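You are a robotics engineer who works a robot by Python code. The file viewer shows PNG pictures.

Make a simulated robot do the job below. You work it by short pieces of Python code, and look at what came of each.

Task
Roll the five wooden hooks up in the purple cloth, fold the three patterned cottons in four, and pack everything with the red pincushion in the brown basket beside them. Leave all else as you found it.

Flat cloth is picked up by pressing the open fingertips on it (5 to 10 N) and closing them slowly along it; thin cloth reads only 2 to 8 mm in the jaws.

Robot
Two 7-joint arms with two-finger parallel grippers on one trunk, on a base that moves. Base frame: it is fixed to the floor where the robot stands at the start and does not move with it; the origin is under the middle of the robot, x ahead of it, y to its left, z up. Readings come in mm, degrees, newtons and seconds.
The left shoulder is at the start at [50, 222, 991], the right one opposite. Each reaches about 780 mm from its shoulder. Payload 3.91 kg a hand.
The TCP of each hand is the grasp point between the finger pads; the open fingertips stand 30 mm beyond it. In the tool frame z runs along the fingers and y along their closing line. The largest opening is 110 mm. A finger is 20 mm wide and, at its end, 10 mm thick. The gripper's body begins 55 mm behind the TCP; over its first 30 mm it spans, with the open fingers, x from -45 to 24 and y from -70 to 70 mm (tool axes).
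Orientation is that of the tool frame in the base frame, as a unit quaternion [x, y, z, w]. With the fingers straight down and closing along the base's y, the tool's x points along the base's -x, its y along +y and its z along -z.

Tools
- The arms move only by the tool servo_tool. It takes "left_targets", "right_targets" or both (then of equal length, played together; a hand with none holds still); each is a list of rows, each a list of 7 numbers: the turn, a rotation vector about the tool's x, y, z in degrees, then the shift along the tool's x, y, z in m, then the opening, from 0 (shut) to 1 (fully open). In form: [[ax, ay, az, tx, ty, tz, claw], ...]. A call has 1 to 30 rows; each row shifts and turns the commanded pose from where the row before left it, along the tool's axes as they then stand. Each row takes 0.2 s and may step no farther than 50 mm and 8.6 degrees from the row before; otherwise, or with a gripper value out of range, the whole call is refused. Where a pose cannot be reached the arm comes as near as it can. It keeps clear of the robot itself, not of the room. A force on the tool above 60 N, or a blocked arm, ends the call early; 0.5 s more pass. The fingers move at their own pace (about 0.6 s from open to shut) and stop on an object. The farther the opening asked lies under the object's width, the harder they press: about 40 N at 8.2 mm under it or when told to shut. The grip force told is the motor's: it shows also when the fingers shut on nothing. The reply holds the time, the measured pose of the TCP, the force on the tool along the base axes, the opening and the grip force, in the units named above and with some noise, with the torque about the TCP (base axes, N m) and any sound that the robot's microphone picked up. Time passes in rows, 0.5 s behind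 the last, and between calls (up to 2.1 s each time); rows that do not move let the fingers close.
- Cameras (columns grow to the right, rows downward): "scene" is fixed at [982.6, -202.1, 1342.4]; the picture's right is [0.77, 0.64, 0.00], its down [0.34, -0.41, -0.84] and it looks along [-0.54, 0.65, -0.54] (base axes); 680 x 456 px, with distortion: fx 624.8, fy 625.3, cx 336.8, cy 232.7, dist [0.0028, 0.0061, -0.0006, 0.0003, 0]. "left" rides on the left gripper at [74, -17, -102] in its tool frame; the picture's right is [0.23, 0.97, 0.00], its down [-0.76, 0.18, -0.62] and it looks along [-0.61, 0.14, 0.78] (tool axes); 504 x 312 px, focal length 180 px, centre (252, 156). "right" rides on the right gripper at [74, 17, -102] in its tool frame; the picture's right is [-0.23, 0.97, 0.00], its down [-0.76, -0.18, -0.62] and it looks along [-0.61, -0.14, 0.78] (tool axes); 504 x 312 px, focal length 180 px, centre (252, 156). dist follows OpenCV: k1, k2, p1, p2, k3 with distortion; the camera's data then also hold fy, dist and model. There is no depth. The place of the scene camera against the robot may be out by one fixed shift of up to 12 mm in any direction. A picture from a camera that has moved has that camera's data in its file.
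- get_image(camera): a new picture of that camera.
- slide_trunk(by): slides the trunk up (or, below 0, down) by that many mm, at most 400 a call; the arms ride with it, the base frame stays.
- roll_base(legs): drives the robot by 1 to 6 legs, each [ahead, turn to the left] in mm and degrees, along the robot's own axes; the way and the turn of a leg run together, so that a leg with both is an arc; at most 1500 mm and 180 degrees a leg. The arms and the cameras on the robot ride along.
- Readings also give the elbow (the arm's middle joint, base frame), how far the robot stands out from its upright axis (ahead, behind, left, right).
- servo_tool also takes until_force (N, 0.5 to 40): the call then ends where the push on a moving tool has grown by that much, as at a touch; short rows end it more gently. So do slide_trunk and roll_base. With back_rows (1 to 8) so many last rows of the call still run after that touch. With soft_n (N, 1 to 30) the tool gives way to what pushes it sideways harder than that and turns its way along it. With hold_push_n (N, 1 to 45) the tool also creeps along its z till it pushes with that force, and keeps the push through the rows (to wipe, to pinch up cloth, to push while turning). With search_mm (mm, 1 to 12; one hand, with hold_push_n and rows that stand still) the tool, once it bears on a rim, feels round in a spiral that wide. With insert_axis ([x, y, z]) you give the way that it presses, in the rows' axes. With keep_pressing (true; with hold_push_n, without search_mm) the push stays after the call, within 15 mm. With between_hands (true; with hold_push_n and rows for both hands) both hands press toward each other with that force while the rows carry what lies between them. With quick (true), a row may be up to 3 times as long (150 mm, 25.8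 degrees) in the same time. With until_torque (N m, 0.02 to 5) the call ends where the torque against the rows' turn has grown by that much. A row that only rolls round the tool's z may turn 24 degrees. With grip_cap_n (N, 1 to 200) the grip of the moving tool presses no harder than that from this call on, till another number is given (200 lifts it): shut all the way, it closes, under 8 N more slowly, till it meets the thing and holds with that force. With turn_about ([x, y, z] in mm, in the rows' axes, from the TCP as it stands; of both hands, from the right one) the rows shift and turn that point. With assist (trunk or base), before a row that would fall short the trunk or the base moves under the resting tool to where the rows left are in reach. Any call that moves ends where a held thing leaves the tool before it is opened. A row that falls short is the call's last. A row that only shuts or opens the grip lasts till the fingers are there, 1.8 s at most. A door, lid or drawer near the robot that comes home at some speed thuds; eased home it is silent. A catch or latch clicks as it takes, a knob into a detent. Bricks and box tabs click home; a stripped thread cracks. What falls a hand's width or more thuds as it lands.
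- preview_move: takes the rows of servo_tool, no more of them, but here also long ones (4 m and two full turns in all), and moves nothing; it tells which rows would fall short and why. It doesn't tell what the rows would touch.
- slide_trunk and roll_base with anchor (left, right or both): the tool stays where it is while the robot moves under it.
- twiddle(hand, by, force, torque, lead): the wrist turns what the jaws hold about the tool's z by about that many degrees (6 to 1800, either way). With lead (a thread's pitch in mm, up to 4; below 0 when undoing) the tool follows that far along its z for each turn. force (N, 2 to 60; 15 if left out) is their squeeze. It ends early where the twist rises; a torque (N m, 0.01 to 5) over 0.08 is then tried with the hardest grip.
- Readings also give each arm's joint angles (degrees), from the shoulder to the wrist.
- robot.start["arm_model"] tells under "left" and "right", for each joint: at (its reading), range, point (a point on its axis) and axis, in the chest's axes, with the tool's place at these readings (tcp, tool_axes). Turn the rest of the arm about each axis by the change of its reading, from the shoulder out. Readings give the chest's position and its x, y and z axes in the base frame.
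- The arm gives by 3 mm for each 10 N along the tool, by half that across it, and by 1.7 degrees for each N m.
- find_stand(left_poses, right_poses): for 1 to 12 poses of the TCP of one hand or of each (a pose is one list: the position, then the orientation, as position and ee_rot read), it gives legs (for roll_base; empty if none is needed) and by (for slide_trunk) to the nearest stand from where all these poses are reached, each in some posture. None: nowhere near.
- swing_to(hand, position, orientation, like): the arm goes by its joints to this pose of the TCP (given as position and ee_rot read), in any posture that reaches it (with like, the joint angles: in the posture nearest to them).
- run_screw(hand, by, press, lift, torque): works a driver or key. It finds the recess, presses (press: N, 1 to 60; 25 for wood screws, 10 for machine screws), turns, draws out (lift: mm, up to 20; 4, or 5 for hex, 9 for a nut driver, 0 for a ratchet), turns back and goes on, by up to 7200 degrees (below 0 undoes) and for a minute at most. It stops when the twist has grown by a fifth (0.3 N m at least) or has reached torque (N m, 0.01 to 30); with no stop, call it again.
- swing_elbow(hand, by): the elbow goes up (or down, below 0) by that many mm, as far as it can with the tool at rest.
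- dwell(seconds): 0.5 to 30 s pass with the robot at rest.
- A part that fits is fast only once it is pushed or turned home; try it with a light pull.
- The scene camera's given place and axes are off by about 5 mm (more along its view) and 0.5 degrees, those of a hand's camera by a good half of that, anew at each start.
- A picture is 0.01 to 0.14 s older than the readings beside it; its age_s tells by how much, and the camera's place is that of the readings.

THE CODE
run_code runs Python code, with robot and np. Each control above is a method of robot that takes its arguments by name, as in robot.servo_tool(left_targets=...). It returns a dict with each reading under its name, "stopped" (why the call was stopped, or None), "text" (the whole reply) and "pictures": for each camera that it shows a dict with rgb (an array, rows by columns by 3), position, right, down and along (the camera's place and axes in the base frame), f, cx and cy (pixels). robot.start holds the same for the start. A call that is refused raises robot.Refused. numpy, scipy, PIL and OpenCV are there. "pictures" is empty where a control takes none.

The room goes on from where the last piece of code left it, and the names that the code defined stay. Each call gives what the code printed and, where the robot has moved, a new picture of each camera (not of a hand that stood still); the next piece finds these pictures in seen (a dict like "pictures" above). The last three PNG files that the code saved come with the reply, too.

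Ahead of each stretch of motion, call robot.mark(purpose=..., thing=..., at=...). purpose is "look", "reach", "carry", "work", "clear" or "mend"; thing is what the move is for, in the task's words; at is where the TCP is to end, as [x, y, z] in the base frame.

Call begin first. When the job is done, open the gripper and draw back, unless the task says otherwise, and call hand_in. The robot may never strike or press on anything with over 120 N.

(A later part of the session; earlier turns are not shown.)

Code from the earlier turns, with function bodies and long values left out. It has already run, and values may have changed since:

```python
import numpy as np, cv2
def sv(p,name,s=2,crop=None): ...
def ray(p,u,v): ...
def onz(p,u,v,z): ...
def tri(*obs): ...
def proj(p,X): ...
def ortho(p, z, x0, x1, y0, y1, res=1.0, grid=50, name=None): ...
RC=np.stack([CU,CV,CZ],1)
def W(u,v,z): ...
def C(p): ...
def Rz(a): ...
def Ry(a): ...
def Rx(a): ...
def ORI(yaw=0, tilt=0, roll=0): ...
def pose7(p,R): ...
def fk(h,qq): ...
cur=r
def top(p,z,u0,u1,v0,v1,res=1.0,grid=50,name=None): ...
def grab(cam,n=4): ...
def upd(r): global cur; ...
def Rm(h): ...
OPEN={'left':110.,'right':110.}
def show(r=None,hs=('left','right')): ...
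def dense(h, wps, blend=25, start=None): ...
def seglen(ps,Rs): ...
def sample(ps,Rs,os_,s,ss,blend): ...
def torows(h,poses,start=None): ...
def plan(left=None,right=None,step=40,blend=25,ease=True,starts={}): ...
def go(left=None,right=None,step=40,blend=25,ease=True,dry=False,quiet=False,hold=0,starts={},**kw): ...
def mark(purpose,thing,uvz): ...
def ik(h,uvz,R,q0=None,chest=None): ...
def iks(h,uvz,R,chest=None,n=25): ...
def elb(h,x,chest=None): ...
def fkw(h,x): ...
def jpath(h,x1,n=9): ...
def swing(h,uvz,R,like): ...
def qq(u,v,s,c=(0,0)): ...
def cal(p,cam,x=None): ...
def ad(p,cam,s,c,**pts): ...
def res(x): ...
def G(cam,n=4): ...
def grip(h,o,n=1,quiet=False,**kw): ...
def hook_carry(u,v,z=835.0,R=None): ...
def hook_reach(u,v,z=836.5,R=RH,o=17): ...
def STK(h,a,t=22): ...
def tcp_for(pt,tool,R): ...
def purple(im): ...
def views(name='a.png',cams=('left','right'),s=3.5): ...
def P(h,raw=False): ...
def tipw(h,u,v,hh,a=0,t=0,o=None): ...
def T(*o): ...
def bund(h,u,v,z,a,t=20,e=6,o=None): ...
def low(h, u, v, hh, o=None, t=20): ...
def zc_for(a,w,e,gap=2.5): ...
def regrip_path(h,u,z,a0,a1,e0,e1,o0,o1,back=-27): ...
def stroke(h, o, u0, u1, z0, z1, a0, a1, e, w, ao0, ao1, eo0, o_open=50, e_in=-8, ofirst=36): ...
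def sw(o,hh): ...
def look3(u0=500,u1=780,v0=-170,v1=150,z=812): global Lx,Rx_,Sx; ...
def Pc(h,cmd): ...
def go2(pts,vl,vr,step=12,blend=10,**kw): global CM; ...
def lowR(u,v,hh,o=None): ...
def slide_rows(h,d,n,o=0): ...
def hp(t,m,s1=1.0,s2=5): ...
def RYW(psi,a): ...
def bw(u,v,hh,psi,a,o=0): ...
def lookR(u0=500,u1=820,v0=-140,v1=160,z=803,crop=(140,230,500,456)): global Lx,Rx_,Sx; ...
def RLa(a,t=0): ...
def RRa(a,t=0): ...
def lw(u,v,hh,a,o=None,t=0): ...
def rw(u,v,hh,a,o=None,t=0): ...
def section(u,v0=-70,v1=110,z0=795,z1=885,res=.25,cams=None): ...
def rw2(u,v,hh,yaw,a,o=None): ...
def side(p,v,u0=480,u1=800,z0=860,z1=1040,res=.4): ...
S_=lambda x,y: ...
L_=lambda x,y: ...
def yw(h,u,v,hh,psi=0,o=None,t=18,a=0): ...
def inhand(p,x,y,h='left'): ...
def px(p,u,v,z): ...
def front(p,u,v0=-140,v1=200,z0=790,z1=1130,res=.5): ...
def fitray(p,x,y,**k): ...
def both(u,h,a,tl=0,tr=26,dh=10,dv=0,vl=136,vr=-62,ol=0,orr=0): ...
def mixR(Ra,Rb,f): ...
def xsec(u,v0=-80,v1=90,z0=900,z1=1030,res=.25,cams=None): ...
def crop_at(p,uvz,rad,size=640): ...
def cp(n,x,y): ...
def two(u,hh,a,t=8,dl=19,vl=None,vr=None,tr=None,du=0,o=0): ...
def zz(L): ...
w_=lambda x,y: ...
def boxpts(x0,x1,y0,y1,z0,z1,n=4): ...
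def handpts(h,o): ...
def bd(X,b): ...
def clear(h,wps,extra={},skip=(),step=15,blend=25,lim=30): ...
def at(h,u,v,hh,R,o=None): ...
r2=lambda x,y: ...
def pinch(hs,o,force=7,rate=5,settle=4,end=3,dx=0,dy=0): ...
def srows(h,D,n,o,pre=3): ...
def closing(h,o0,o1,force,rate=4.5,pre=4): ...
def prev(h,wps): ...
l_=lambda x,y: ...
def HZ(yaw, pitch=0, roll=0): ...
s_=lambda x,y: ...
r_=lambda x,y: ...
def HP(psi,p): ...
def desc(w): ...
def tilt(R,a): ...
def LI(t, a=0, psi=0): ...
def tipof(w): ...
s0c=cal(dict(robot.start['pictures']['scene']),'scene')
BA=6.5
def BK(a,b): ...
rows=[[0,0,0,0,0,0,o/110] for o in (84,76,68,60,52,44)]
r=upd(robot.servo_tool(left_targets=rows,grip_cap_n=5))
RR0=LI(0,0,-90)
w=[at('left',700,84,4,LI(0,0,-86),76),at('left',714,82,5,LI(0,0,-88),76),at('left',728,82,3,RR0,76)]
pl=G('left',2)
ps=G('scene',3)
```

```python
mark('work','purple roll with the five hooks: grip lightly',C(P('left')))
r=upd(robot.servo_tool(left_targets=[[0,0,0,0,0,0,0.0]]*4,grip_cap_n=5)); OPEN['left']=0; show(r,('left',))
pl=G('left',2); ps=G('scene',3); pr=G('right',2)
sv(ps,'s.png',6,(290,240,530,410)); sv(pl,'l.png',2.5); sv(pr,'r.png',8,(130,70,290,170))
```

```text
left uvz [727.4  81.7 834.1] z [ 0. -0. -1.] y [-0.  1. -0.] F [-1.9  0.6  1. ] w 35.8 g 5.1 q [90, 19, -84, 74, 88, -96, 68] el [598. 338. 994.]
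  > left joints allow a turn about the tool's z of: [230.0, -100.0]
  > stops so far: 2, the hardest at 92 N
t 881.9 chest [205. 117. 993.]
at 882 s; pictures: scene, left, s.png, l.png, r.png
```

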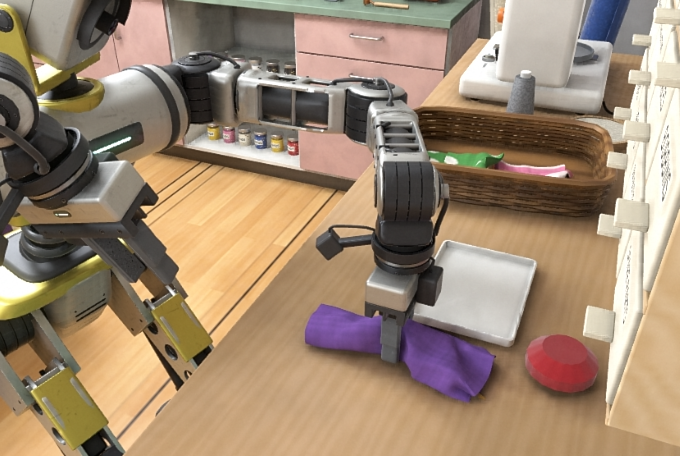

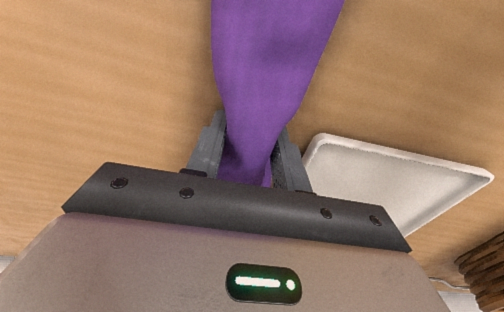

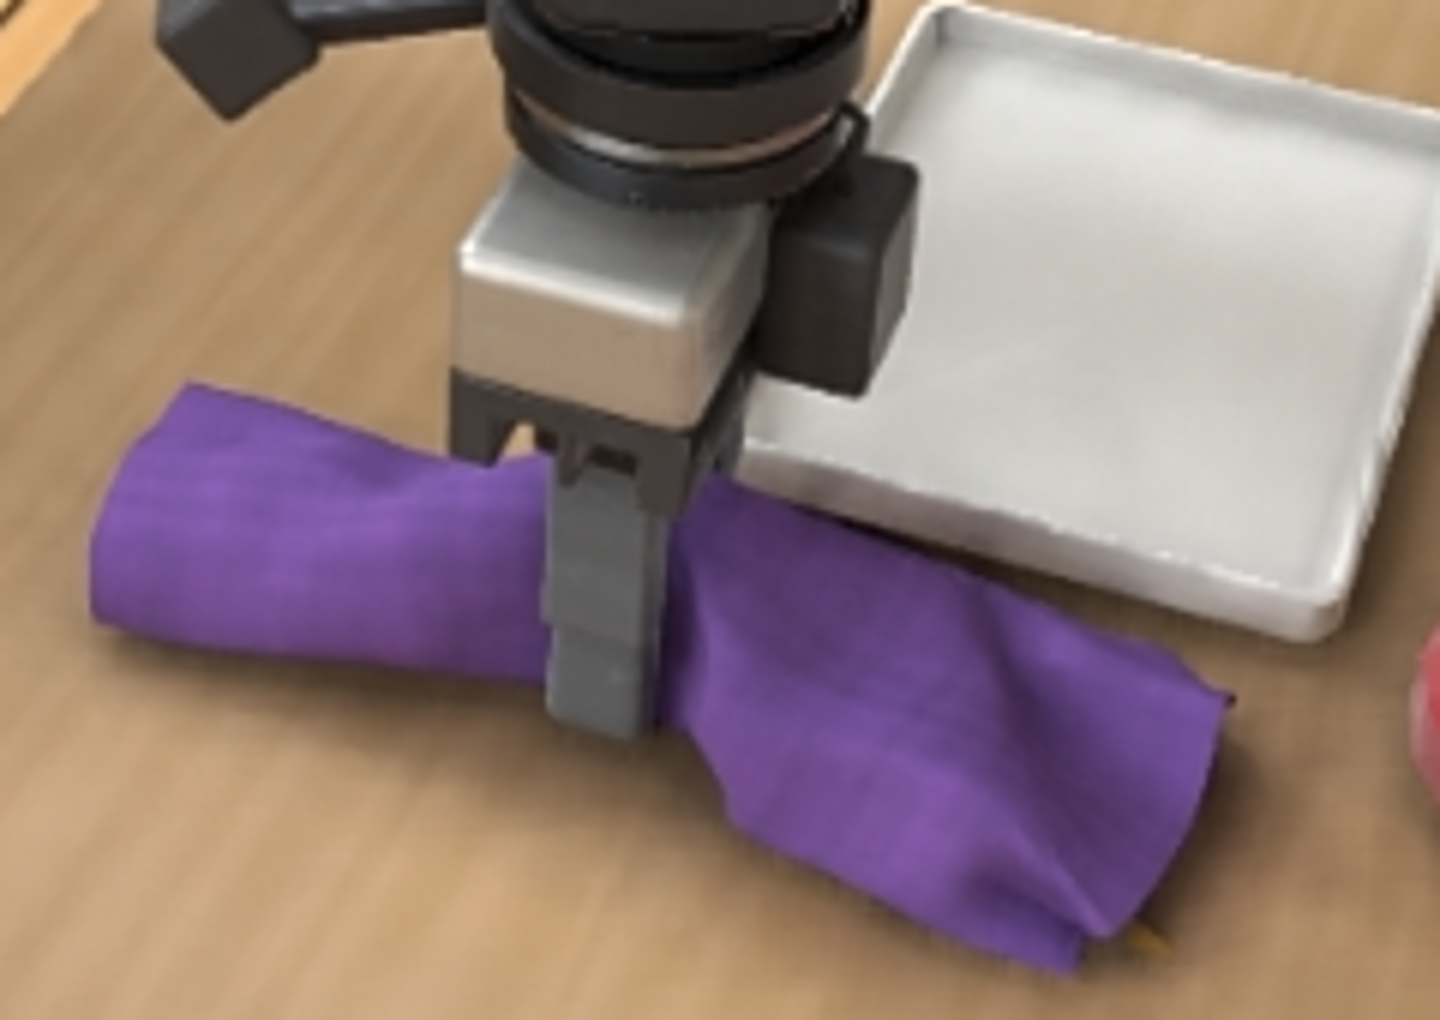

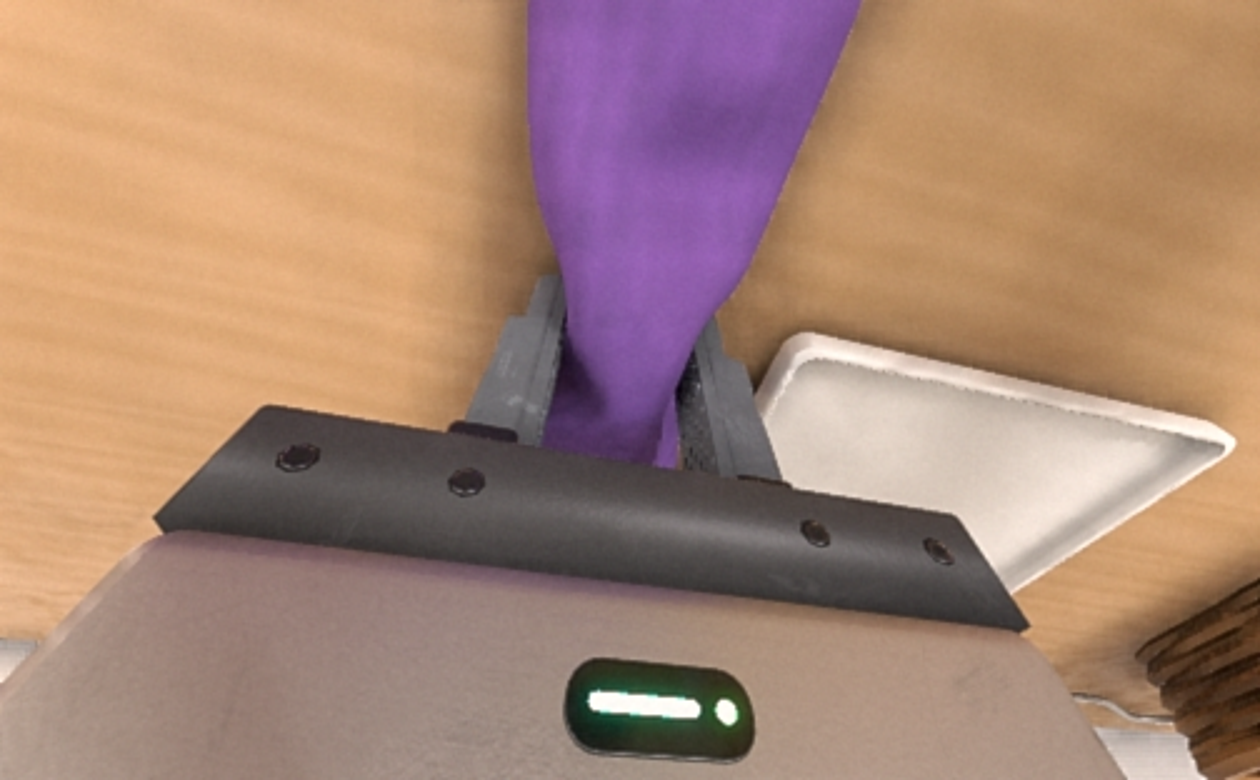

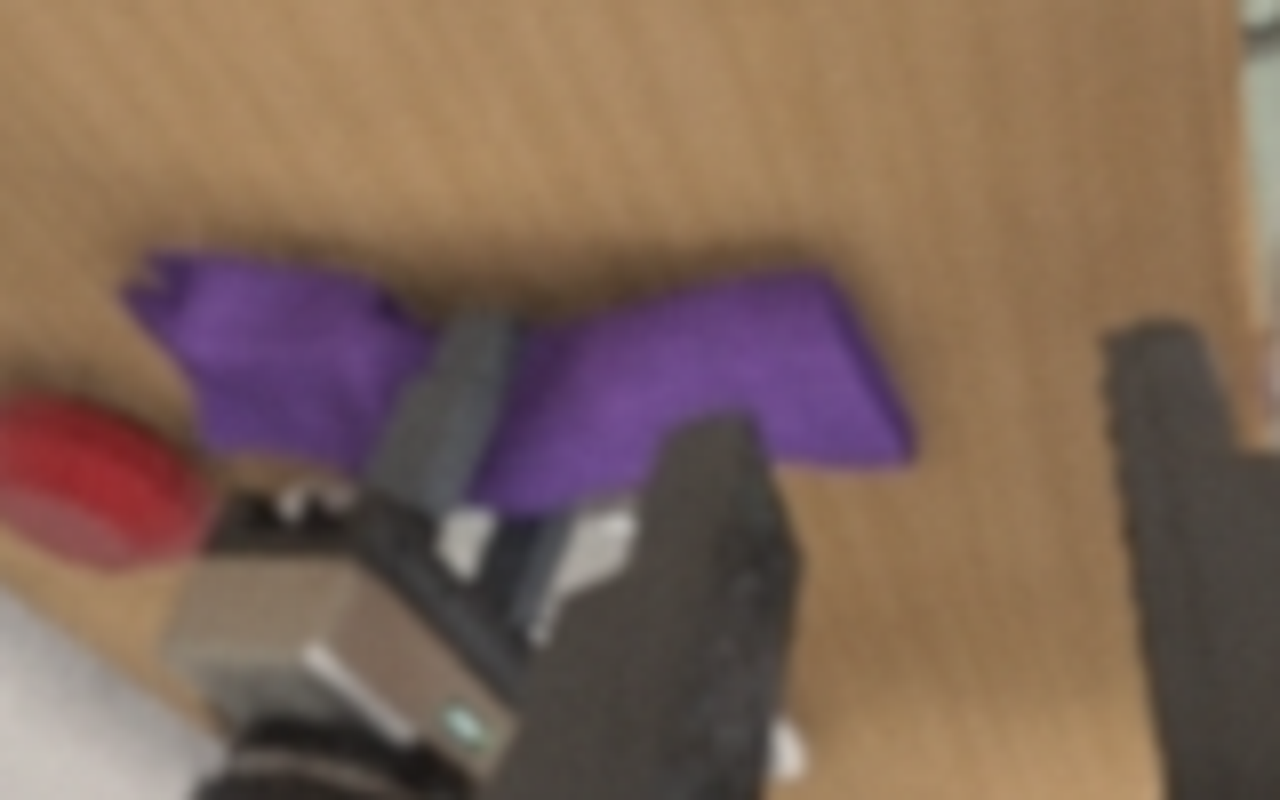

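```python
w=[at('left',728,82,45,RR0,0)]
mark('carry','purple roll with the five hooks, to the brown basket',w[-1][0])
go(left=w,step=8)
pl=G('left',2); ps=G('scene',3); pr=G('right',2)
sv(ps,'s.png',6,(290,230,530,410)); sv(pl,'l.png',2.5); sv(pr,'r.png',8,(130,70,290,170))
```

```text
left uvz [728.2  81.8 875.8] z [ 0. -0. -1.] y [-0.  1. -0.] F [-1.7  0.3 -0.8] w 35.6 g 4.7 q [93, 18, -81, 72, 90, -100, 67] el [ 598.  334. 1013.]
  > left joints allow a turn about the tool's z of: [230.0, -100.0]
  > stops so far: 2, the hardest at 92 N
t 883.8 chest [205. 117. 993.]
at 884 s; pictures: scene, left, s.png, l.png, r.png
```

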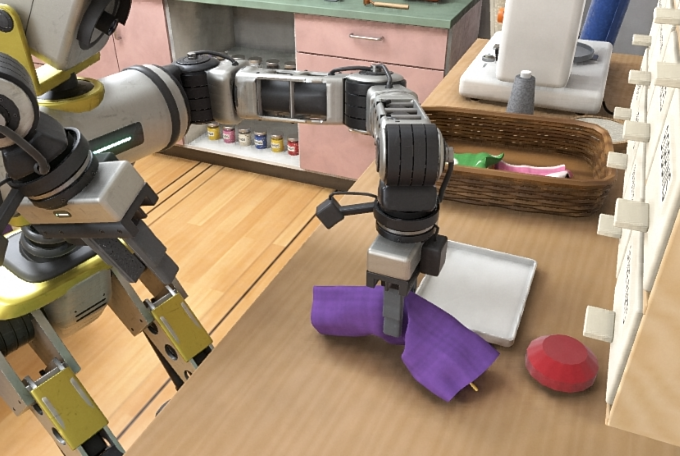

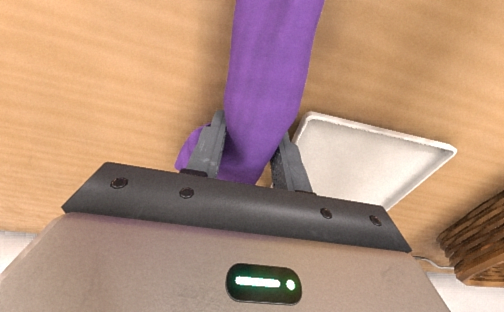

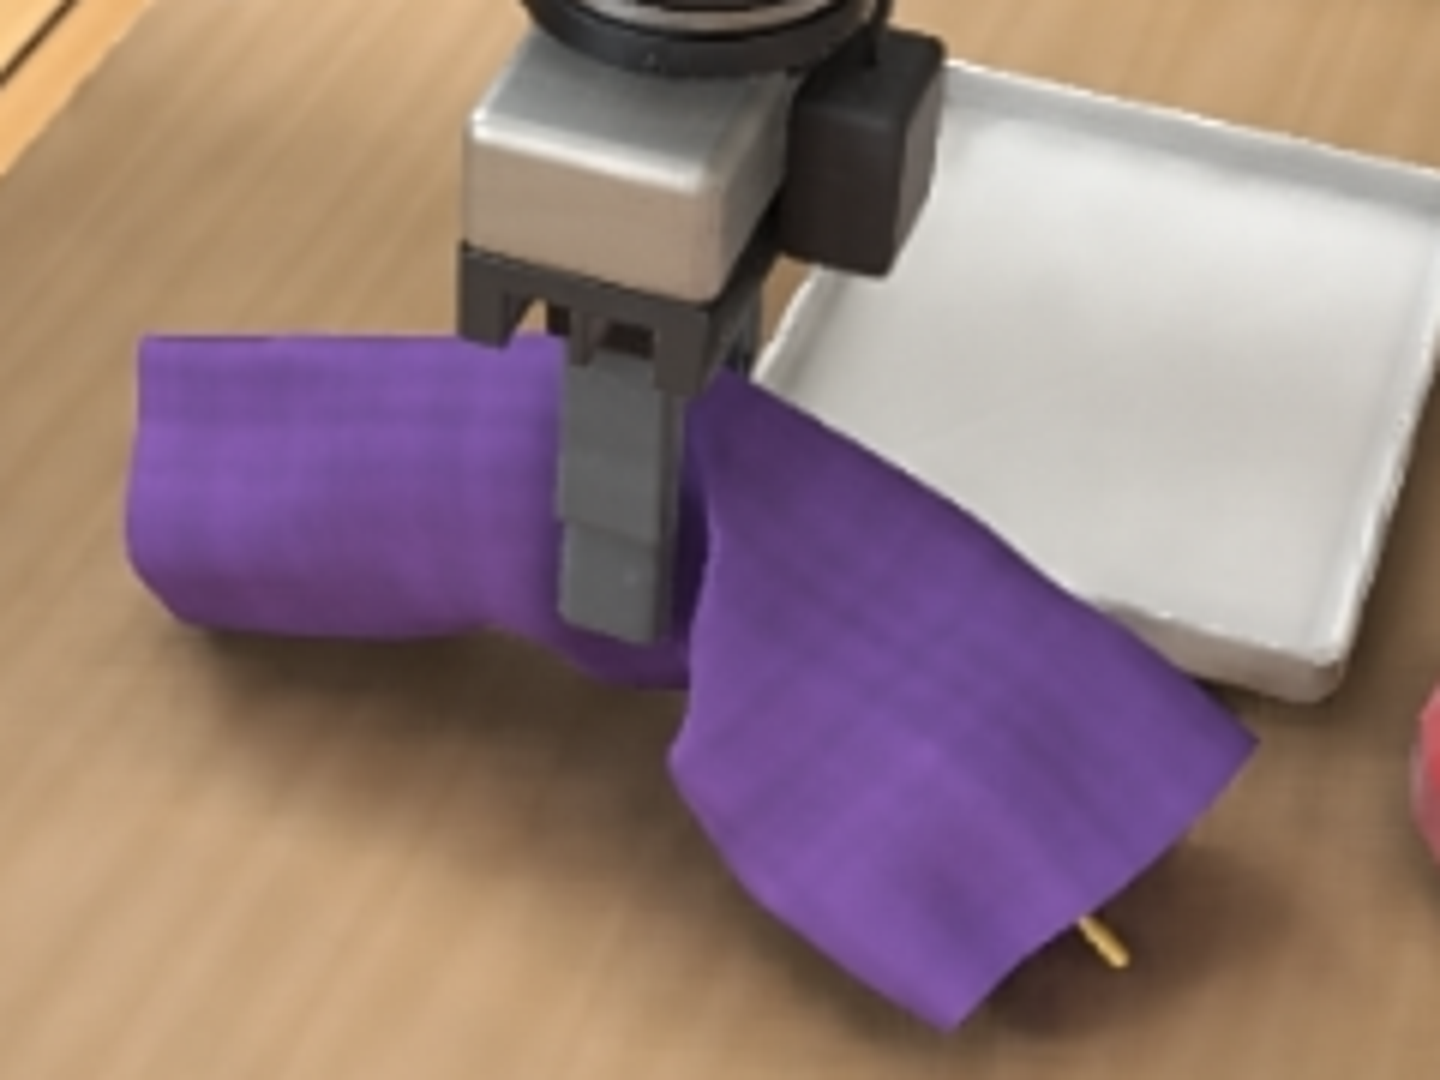

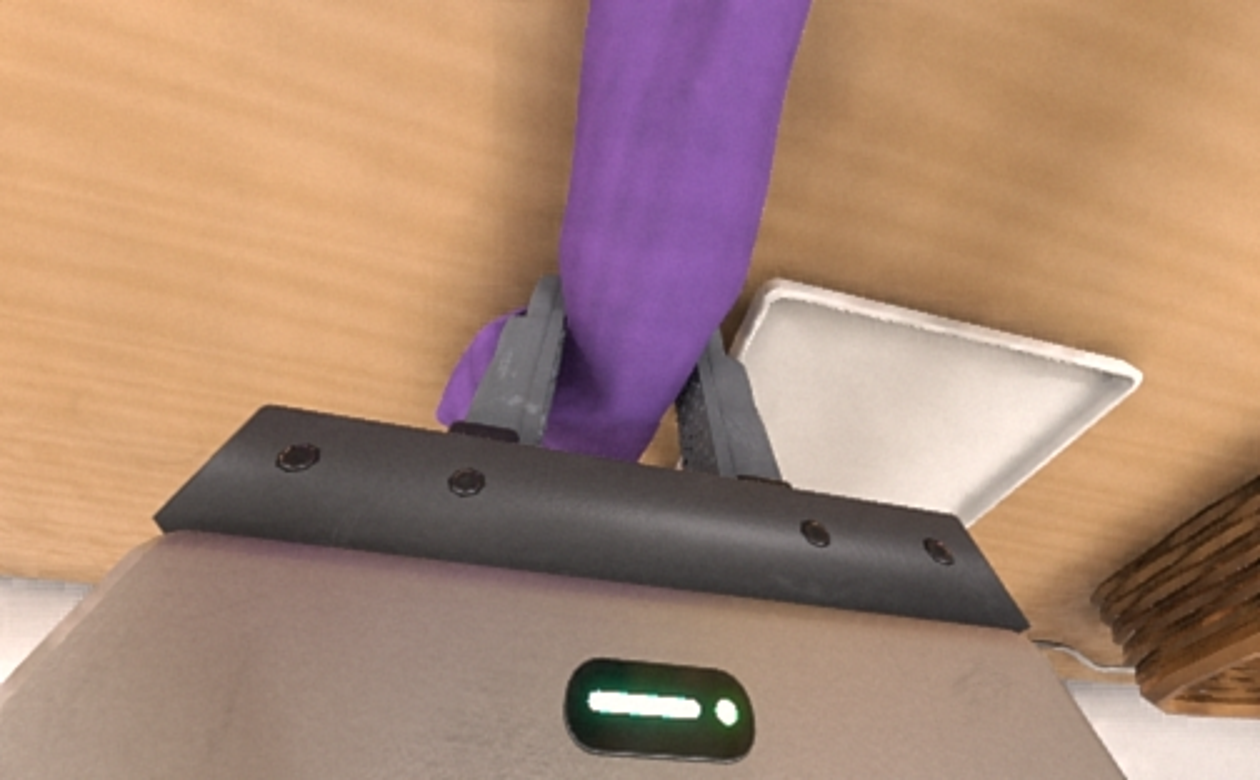

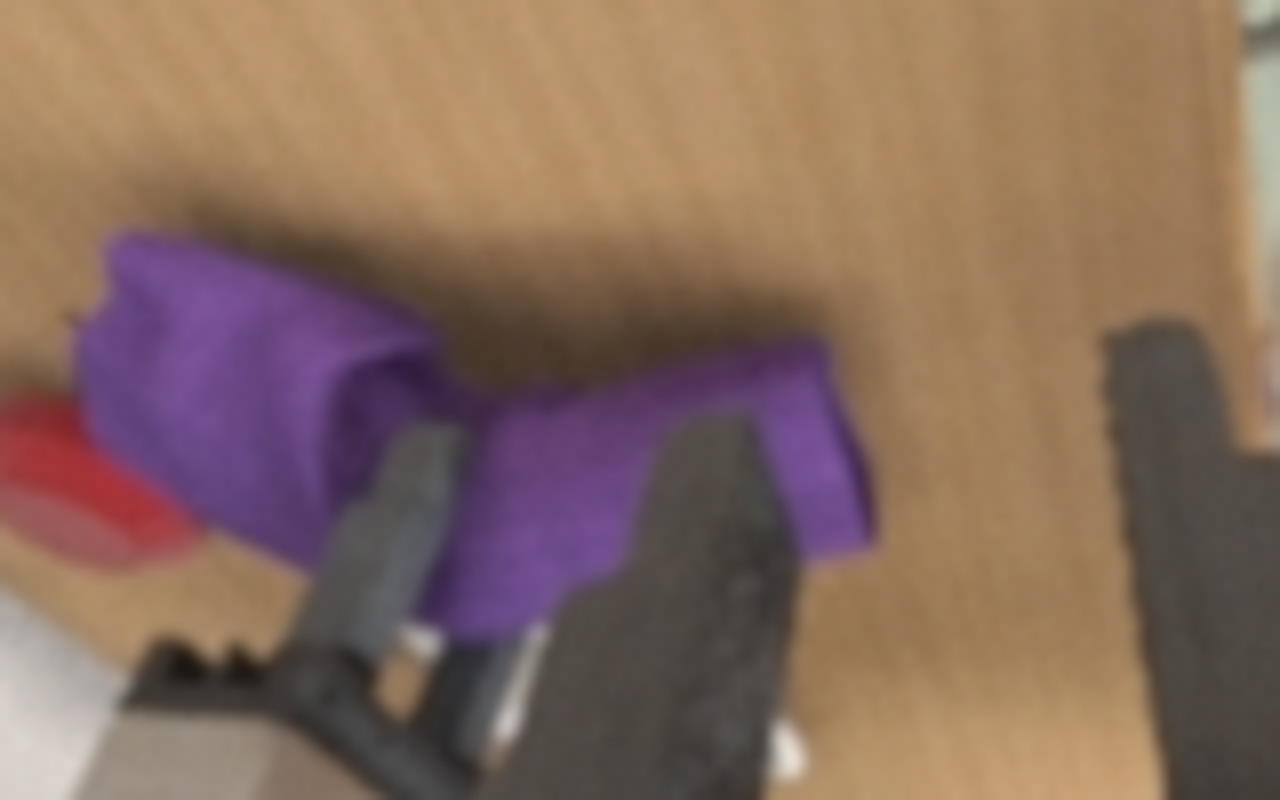

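```python
S=lambda x,y: qq(x,y,6,(290,230)); Rq=lambda x,y: qq(x,y,8,(130,70))
print('hook tip',T((ps,*S(1125,962)),(pr,*Rq(68,318))))
print('far low corner',T((ps,*S(950,1028)),(pr,*Rq(115,238))))
print('bulge',T((ps,*S(672,765)),(pr,*Rq(335,370))))
print('near low',T((ps,*S(185,622)),(pr,*Rq(825,343))))
print('near top',T((ps,*S(143,338)),(pr,*Rq(876,545))))
print('far top',T((ps,*S(1258,742)),(pr,*Rq(85,425))))
print('finger',T((ps,*S(610,635)),(pr,*Rq(430,425))))
print('far low corner L',T((ps,*S(950,1028)),(pl,*qq(440,415,2.5))))
```

```text
hook tip (array([835.5,  28.5, 828.1]), [1.3, 1.3])
far low corner (array([809. ,  10.5, 817.7]), [1.3, 1.3])
bulge (array([747.3,  34.9, 839.9]), [3.2, 3.2])
near low (array([629.7,  69.4, 803.8]), [1.3, 1.3])
near top (array([610.1,  92.1, 855.5]), [0.0, 0.0])
far top (array([848.7,  62.9, 847. ]), [6.1, 6.1])
finger (array([727.3,  54.2, 845.9]), [0.5, 0.5])
far low corner L (array([810.6,  10.2, 818.5]), [2.3, 2.3])
at 884 s; pictures: none, as the robot has not moved
```

```python
w=[at('left',726,86,85,RR0,0),at('left',722,110,125,LI(0,-3,-88),0)]
mark('carry','purple roll with the five hooks, to the brown basket',w[-1][0])
go(left=w,step=12)
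pl=G('left',2); ps=G('scene',3); pr=G('right',3)
sv(ps,'s.png',6,(290,170,530,390)); sv(pl,'l.png',2.5); sv(pr,'r.png',8,(130,90,290,190))
```

```text
left uvz [722.6 111.4 956.1] z [ 0.   -0.04 -1.  ] y [-0.03  1.   -0.04] F [-0.2 -1.2 -1.7] w 35.3 g 4.5 q [103, 23, -81, 74, 99, -104, 67] el [ 589.  361. 1060.]
  > left joints allow a turn about the tool's z of: [240.0, -100.0]
  > stops so far: 2, the hardest at 92 N
t 886.0 chest [205. 117. 992.]
at 886 s; pictures: scene, left, s.png, l.png, r.png
```

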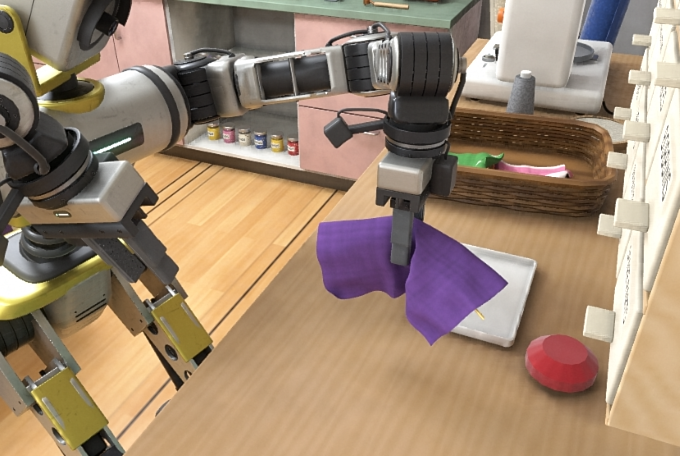

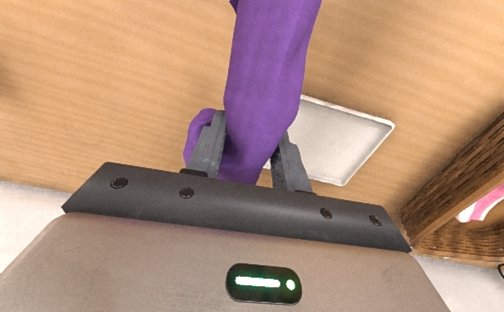

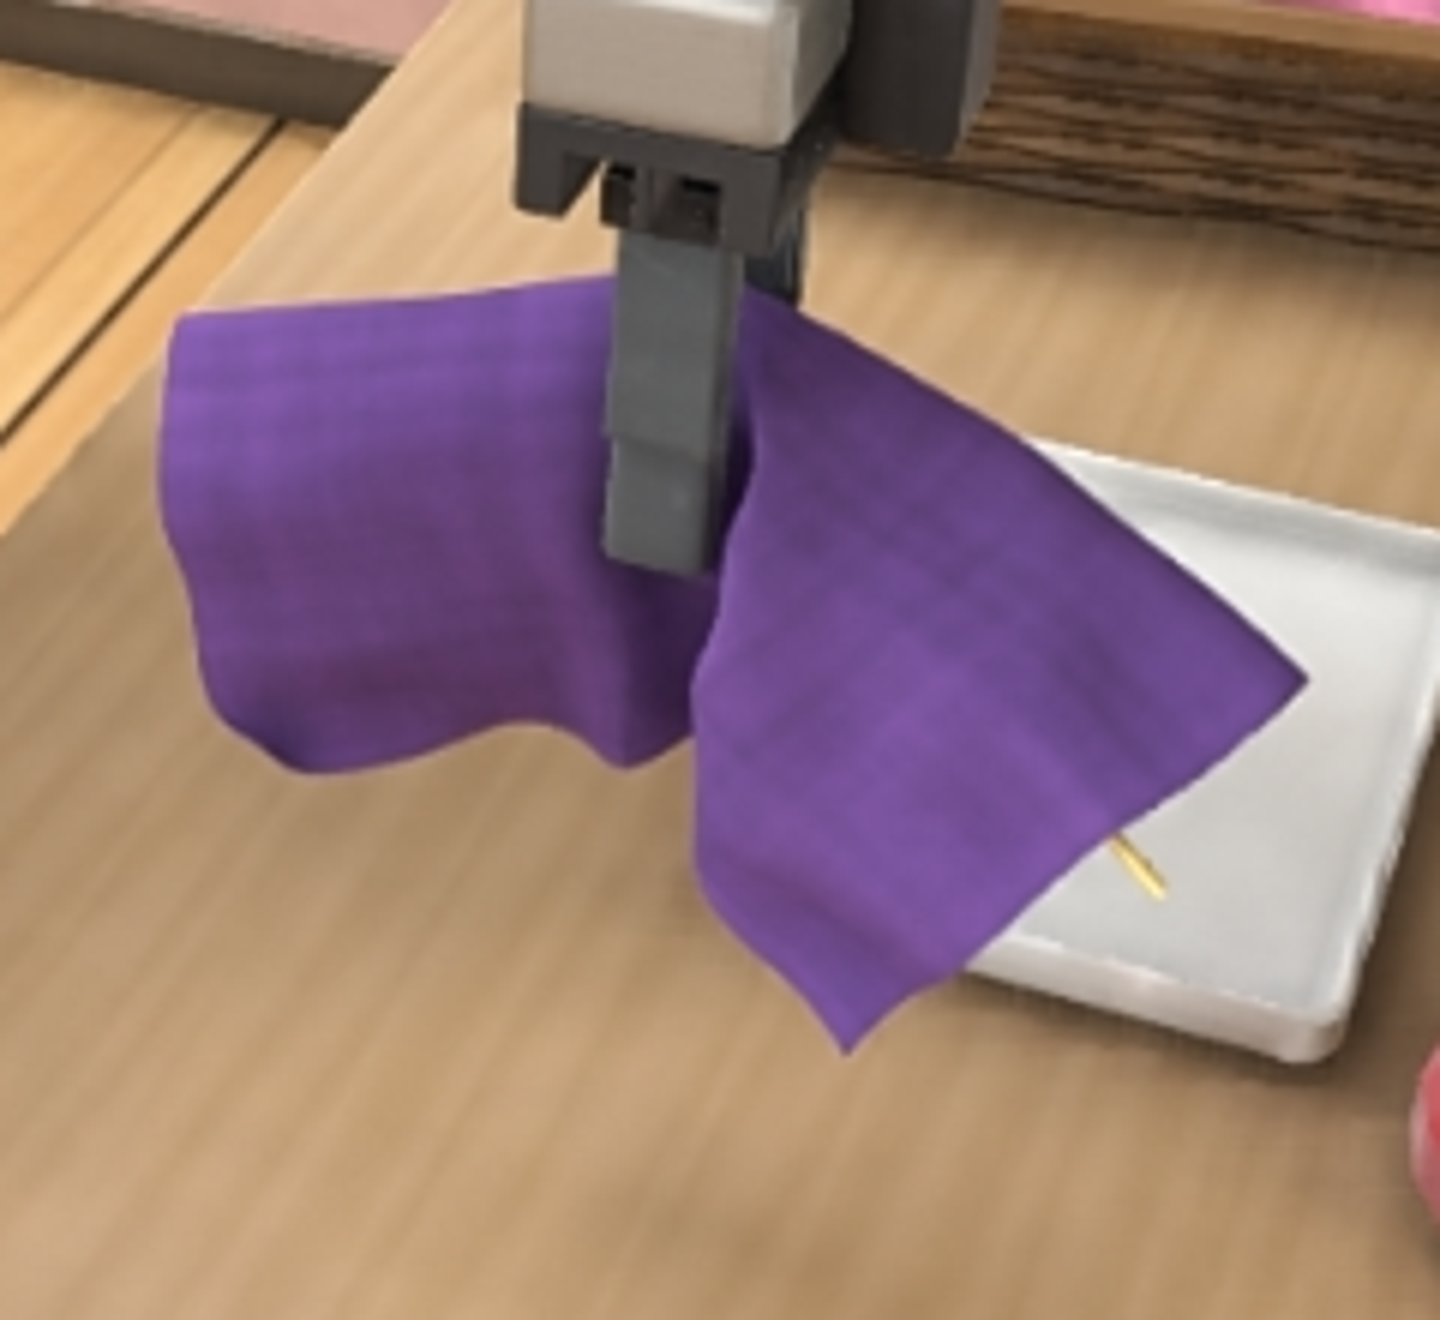

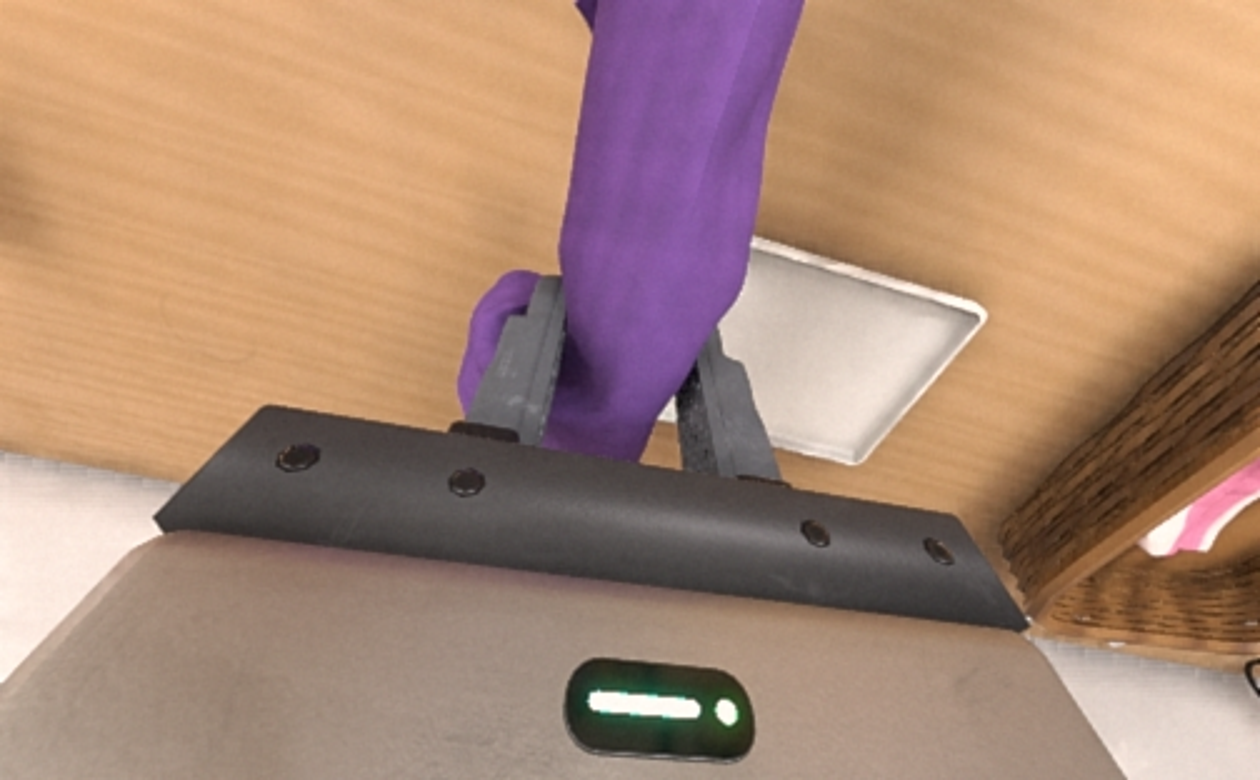

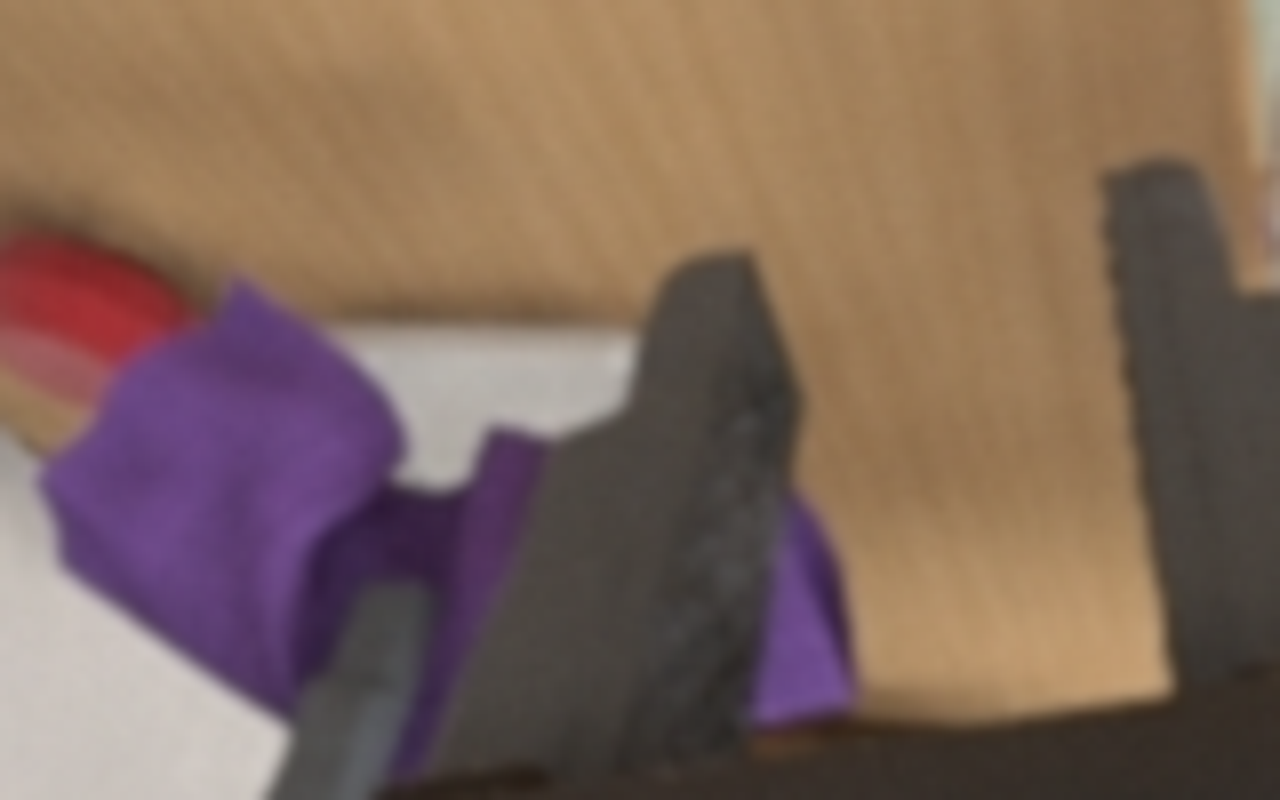

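```python
S=lambda x,y: qq(x,y,6,(290,170)); Rq=lambda x,y: qq(x,y,8,(130,90))
print('far low corner',T((ps,*S(847,1053)),(pr,*Rq(238,280))))
print('mid low',T((ps,*S(625,767)),(pr,*Rq(492,430))))
print('bulge',T((ps,*S(700,880)),(pr,*Rq(403,440))))
print('far top',T((ps,*S(1307,680)),(pr,*Rq(60,555))))
print('near top',T((ps,*S(178,318)),(pr,*Rq(858,690))))
print('near low',[fitray(ps,*S(305,770),v=v) for v in (70,90,110,130)])
print('hook tip',[fitray(ps,*S(1163,895),v=v) for v in (40,55,70)])
print('cone top',[fitray(ps,526,72,v=v) for v in (760,780,800,820)])
try:
    print(pc_)
except: pass
```

```text
far low corner (array([776.4,  45. , 857.6]), [1.3, 1.3])
mid low (array([717.2,  88.5, 874.5]), [1.2, 1.2])
bulge (array([738. ,  74.1, 876.5]), [11.0, 11.0])
far top (array([841.8,  93.6, 923.8]), [3.4, 3.4])
near top (array([606.4, 120.6, 931.1]), [0.8, 0.8])
near low [array([656.4,  70. , 866.8]), array([648. ,  90. , 849.7]), array([639.6, 110. , 832.5]), array([631.1, 130. , 815.4])]
hook tip [array([828.7,  40. , 915.3]), array([827. ,  55. , 903.1]), array([825.3,  70. , 890.9])]
cone top [array([752.6, 760. , 949. ]), array([750.5, 780. , 942.8]), array([748.3, 800. , 936.5]), array([746.1, 820. , 930.3])]
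at 886 s; pictures: none, as the robot has not moved
```

```python
def campose(p,h,w):
    R=Rm(h);Pp=np.array(P(h));q=dict(p)
    R2=w[1];P2=W(*w[0])
    q['position']=P2+R2@(R.T@(np.array(p['position'])-Pp))
    for k in ('right','down','along'): q[k]=R2@(R.T@np.array(p[k]))
    return q
pold=campose(pl,'left',at('left',692,402,390,HZ(57,4,0)))
print('cone top',T((ps,526,72),(pold,*qq(346,228,2))),'base',fitray(pold,*qq(348,274,2),z=801), 'base edges',fitray(pold,*qq(331,274,2),z=801),fitray(pold,*qq(366,274,2),z=801))
def LF(psi,lean=0,a=0):   # vertical hand yawed by psi, leaning toward -v by lean, toward robot by -a
    return RC@Ry(a)@Rx(lean)@RC.T@LI(0,0,psi)
pe=-90+BA+13-180
print((RC.T@LF(pe,8,-4)).round(2))
k1=[at('left',715,200,140,LF(-130,0,-5),0),at('left',712,330,145,LF(-180,0,-8),0),at('left',722,460,145,LF(-225,3,-6),0),at('left',*BK(-5,-18),138,LF(pe,6,-4),0)]
k2=[at('left',*BK(-5,-14),80,LF(pe,6,-3),0),at('left',*BK(-5,20),64,LF(pe,7,-2),0),at('left',*BK(-5,53),42,LF(pe,8,-1),0),at('left',*BK(-5,68),15,LF(pe,8,0),0)]
q=cur['left_joint angles']
for w in k1+k2:
    q,e=ik('left',w[0],w[1],q0=q); print(desc(w)[0],q,e)
prev('left',k1+k2)
```

```text
cone top (array([738.7, 874.9, 911.5]), [2.2, 2.2]) base [737.2 886.2 801. ] base edges [708.6 893.7 801. ] [768.5 877.9 801. ]
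[[ 0.94  0.34  0.07]
 [ 0.33 -0.93  0.14]
 [ 0.11 -0.11 -0.99]]
[715.0, 200.0, 140.0] [ 104.   38.  -79.   89.   97. -108.   24.] 0.0
[712.0, 330.0, 145.0] [ 104.   59.  -76.   97.   95. -110.  -39.] 0.0
[722.0, 460.0, 145.0] [ 106.   70.  -77.   87.   88. -114. -106.] 0.0
[739.0, 585.0, 138.0] [ 109.   71.  -81.   66.   78. -113. -157.] 0.0
[739.0, 589.0, 80.0] [ 102.   75.  -84.   70.   80. -105. -155.] 0.0
[735.0, 622.0, 64.0] [ 101.   76.  -85.   66.   79. -103. -161.] 0.0
[731.0, 655.0, 42.0] [  99.   77.  -87.   60.   78.  -99. -166.] 0.0
[729.0, 670.0, 15.0] [  96.   76.  -88.   57.   79.  -96. -169.] 0.0
left every row is in reach
at 886 s; pictures: scene
```

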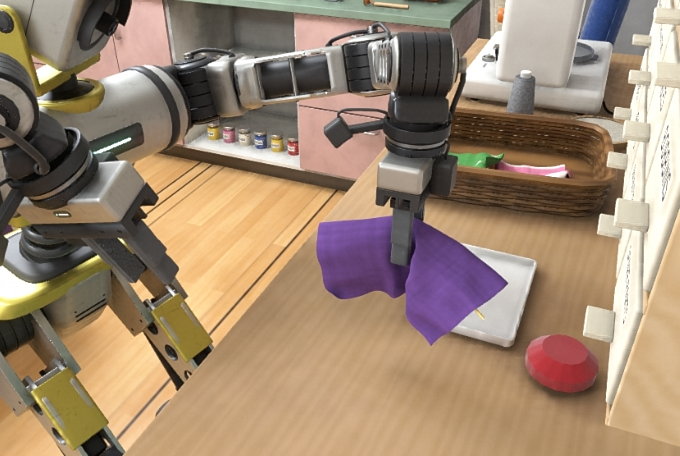

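```python
k1=[at('left',718,200,140,LF(-130,0,-3),0),at('left',716,330,143,LF(-180,0,-5),0),at('left',724,460,143,LF(-222,3,-4),0),at('left',*BK(-5,-18),135,LF(pe,5,-3),0)]
prev('left',k1+k2)
r=go(left=k1,step=30,dry=True)
if 'short' not in r['text']:
    mark('carry','purple roll with the five hooks, to the brown basket',k1[-1][0])
    go(left=k1,step=30)
    pl=G('left',2); ps=G('scene',3)
    sv(ps,'s.png',6,(390,40,630,230)); sv(pl,'l.png',3)
```

```text
left every row is in reach
31 rows: every row is in reach
left uvz [736.6 581.9 962.9] z [ 0.05  0.08 -1.  ] y [ 0.33 -0.94 -0.06] F [-0.7 -0.3  1. ] w 35.0 g 5.3 q [111, 71, -86, 65, 80, -112, -158] el [ 464.  570. 1033.]
  > left joints allow a turn about the tool's z of: [10.0, -330.0]
  > stops so far: 2, the hardest at 92 N
t 893.6 chest [205. 117. 990.]
at 894 s; pictures: scene, left, s.png, l.png
```

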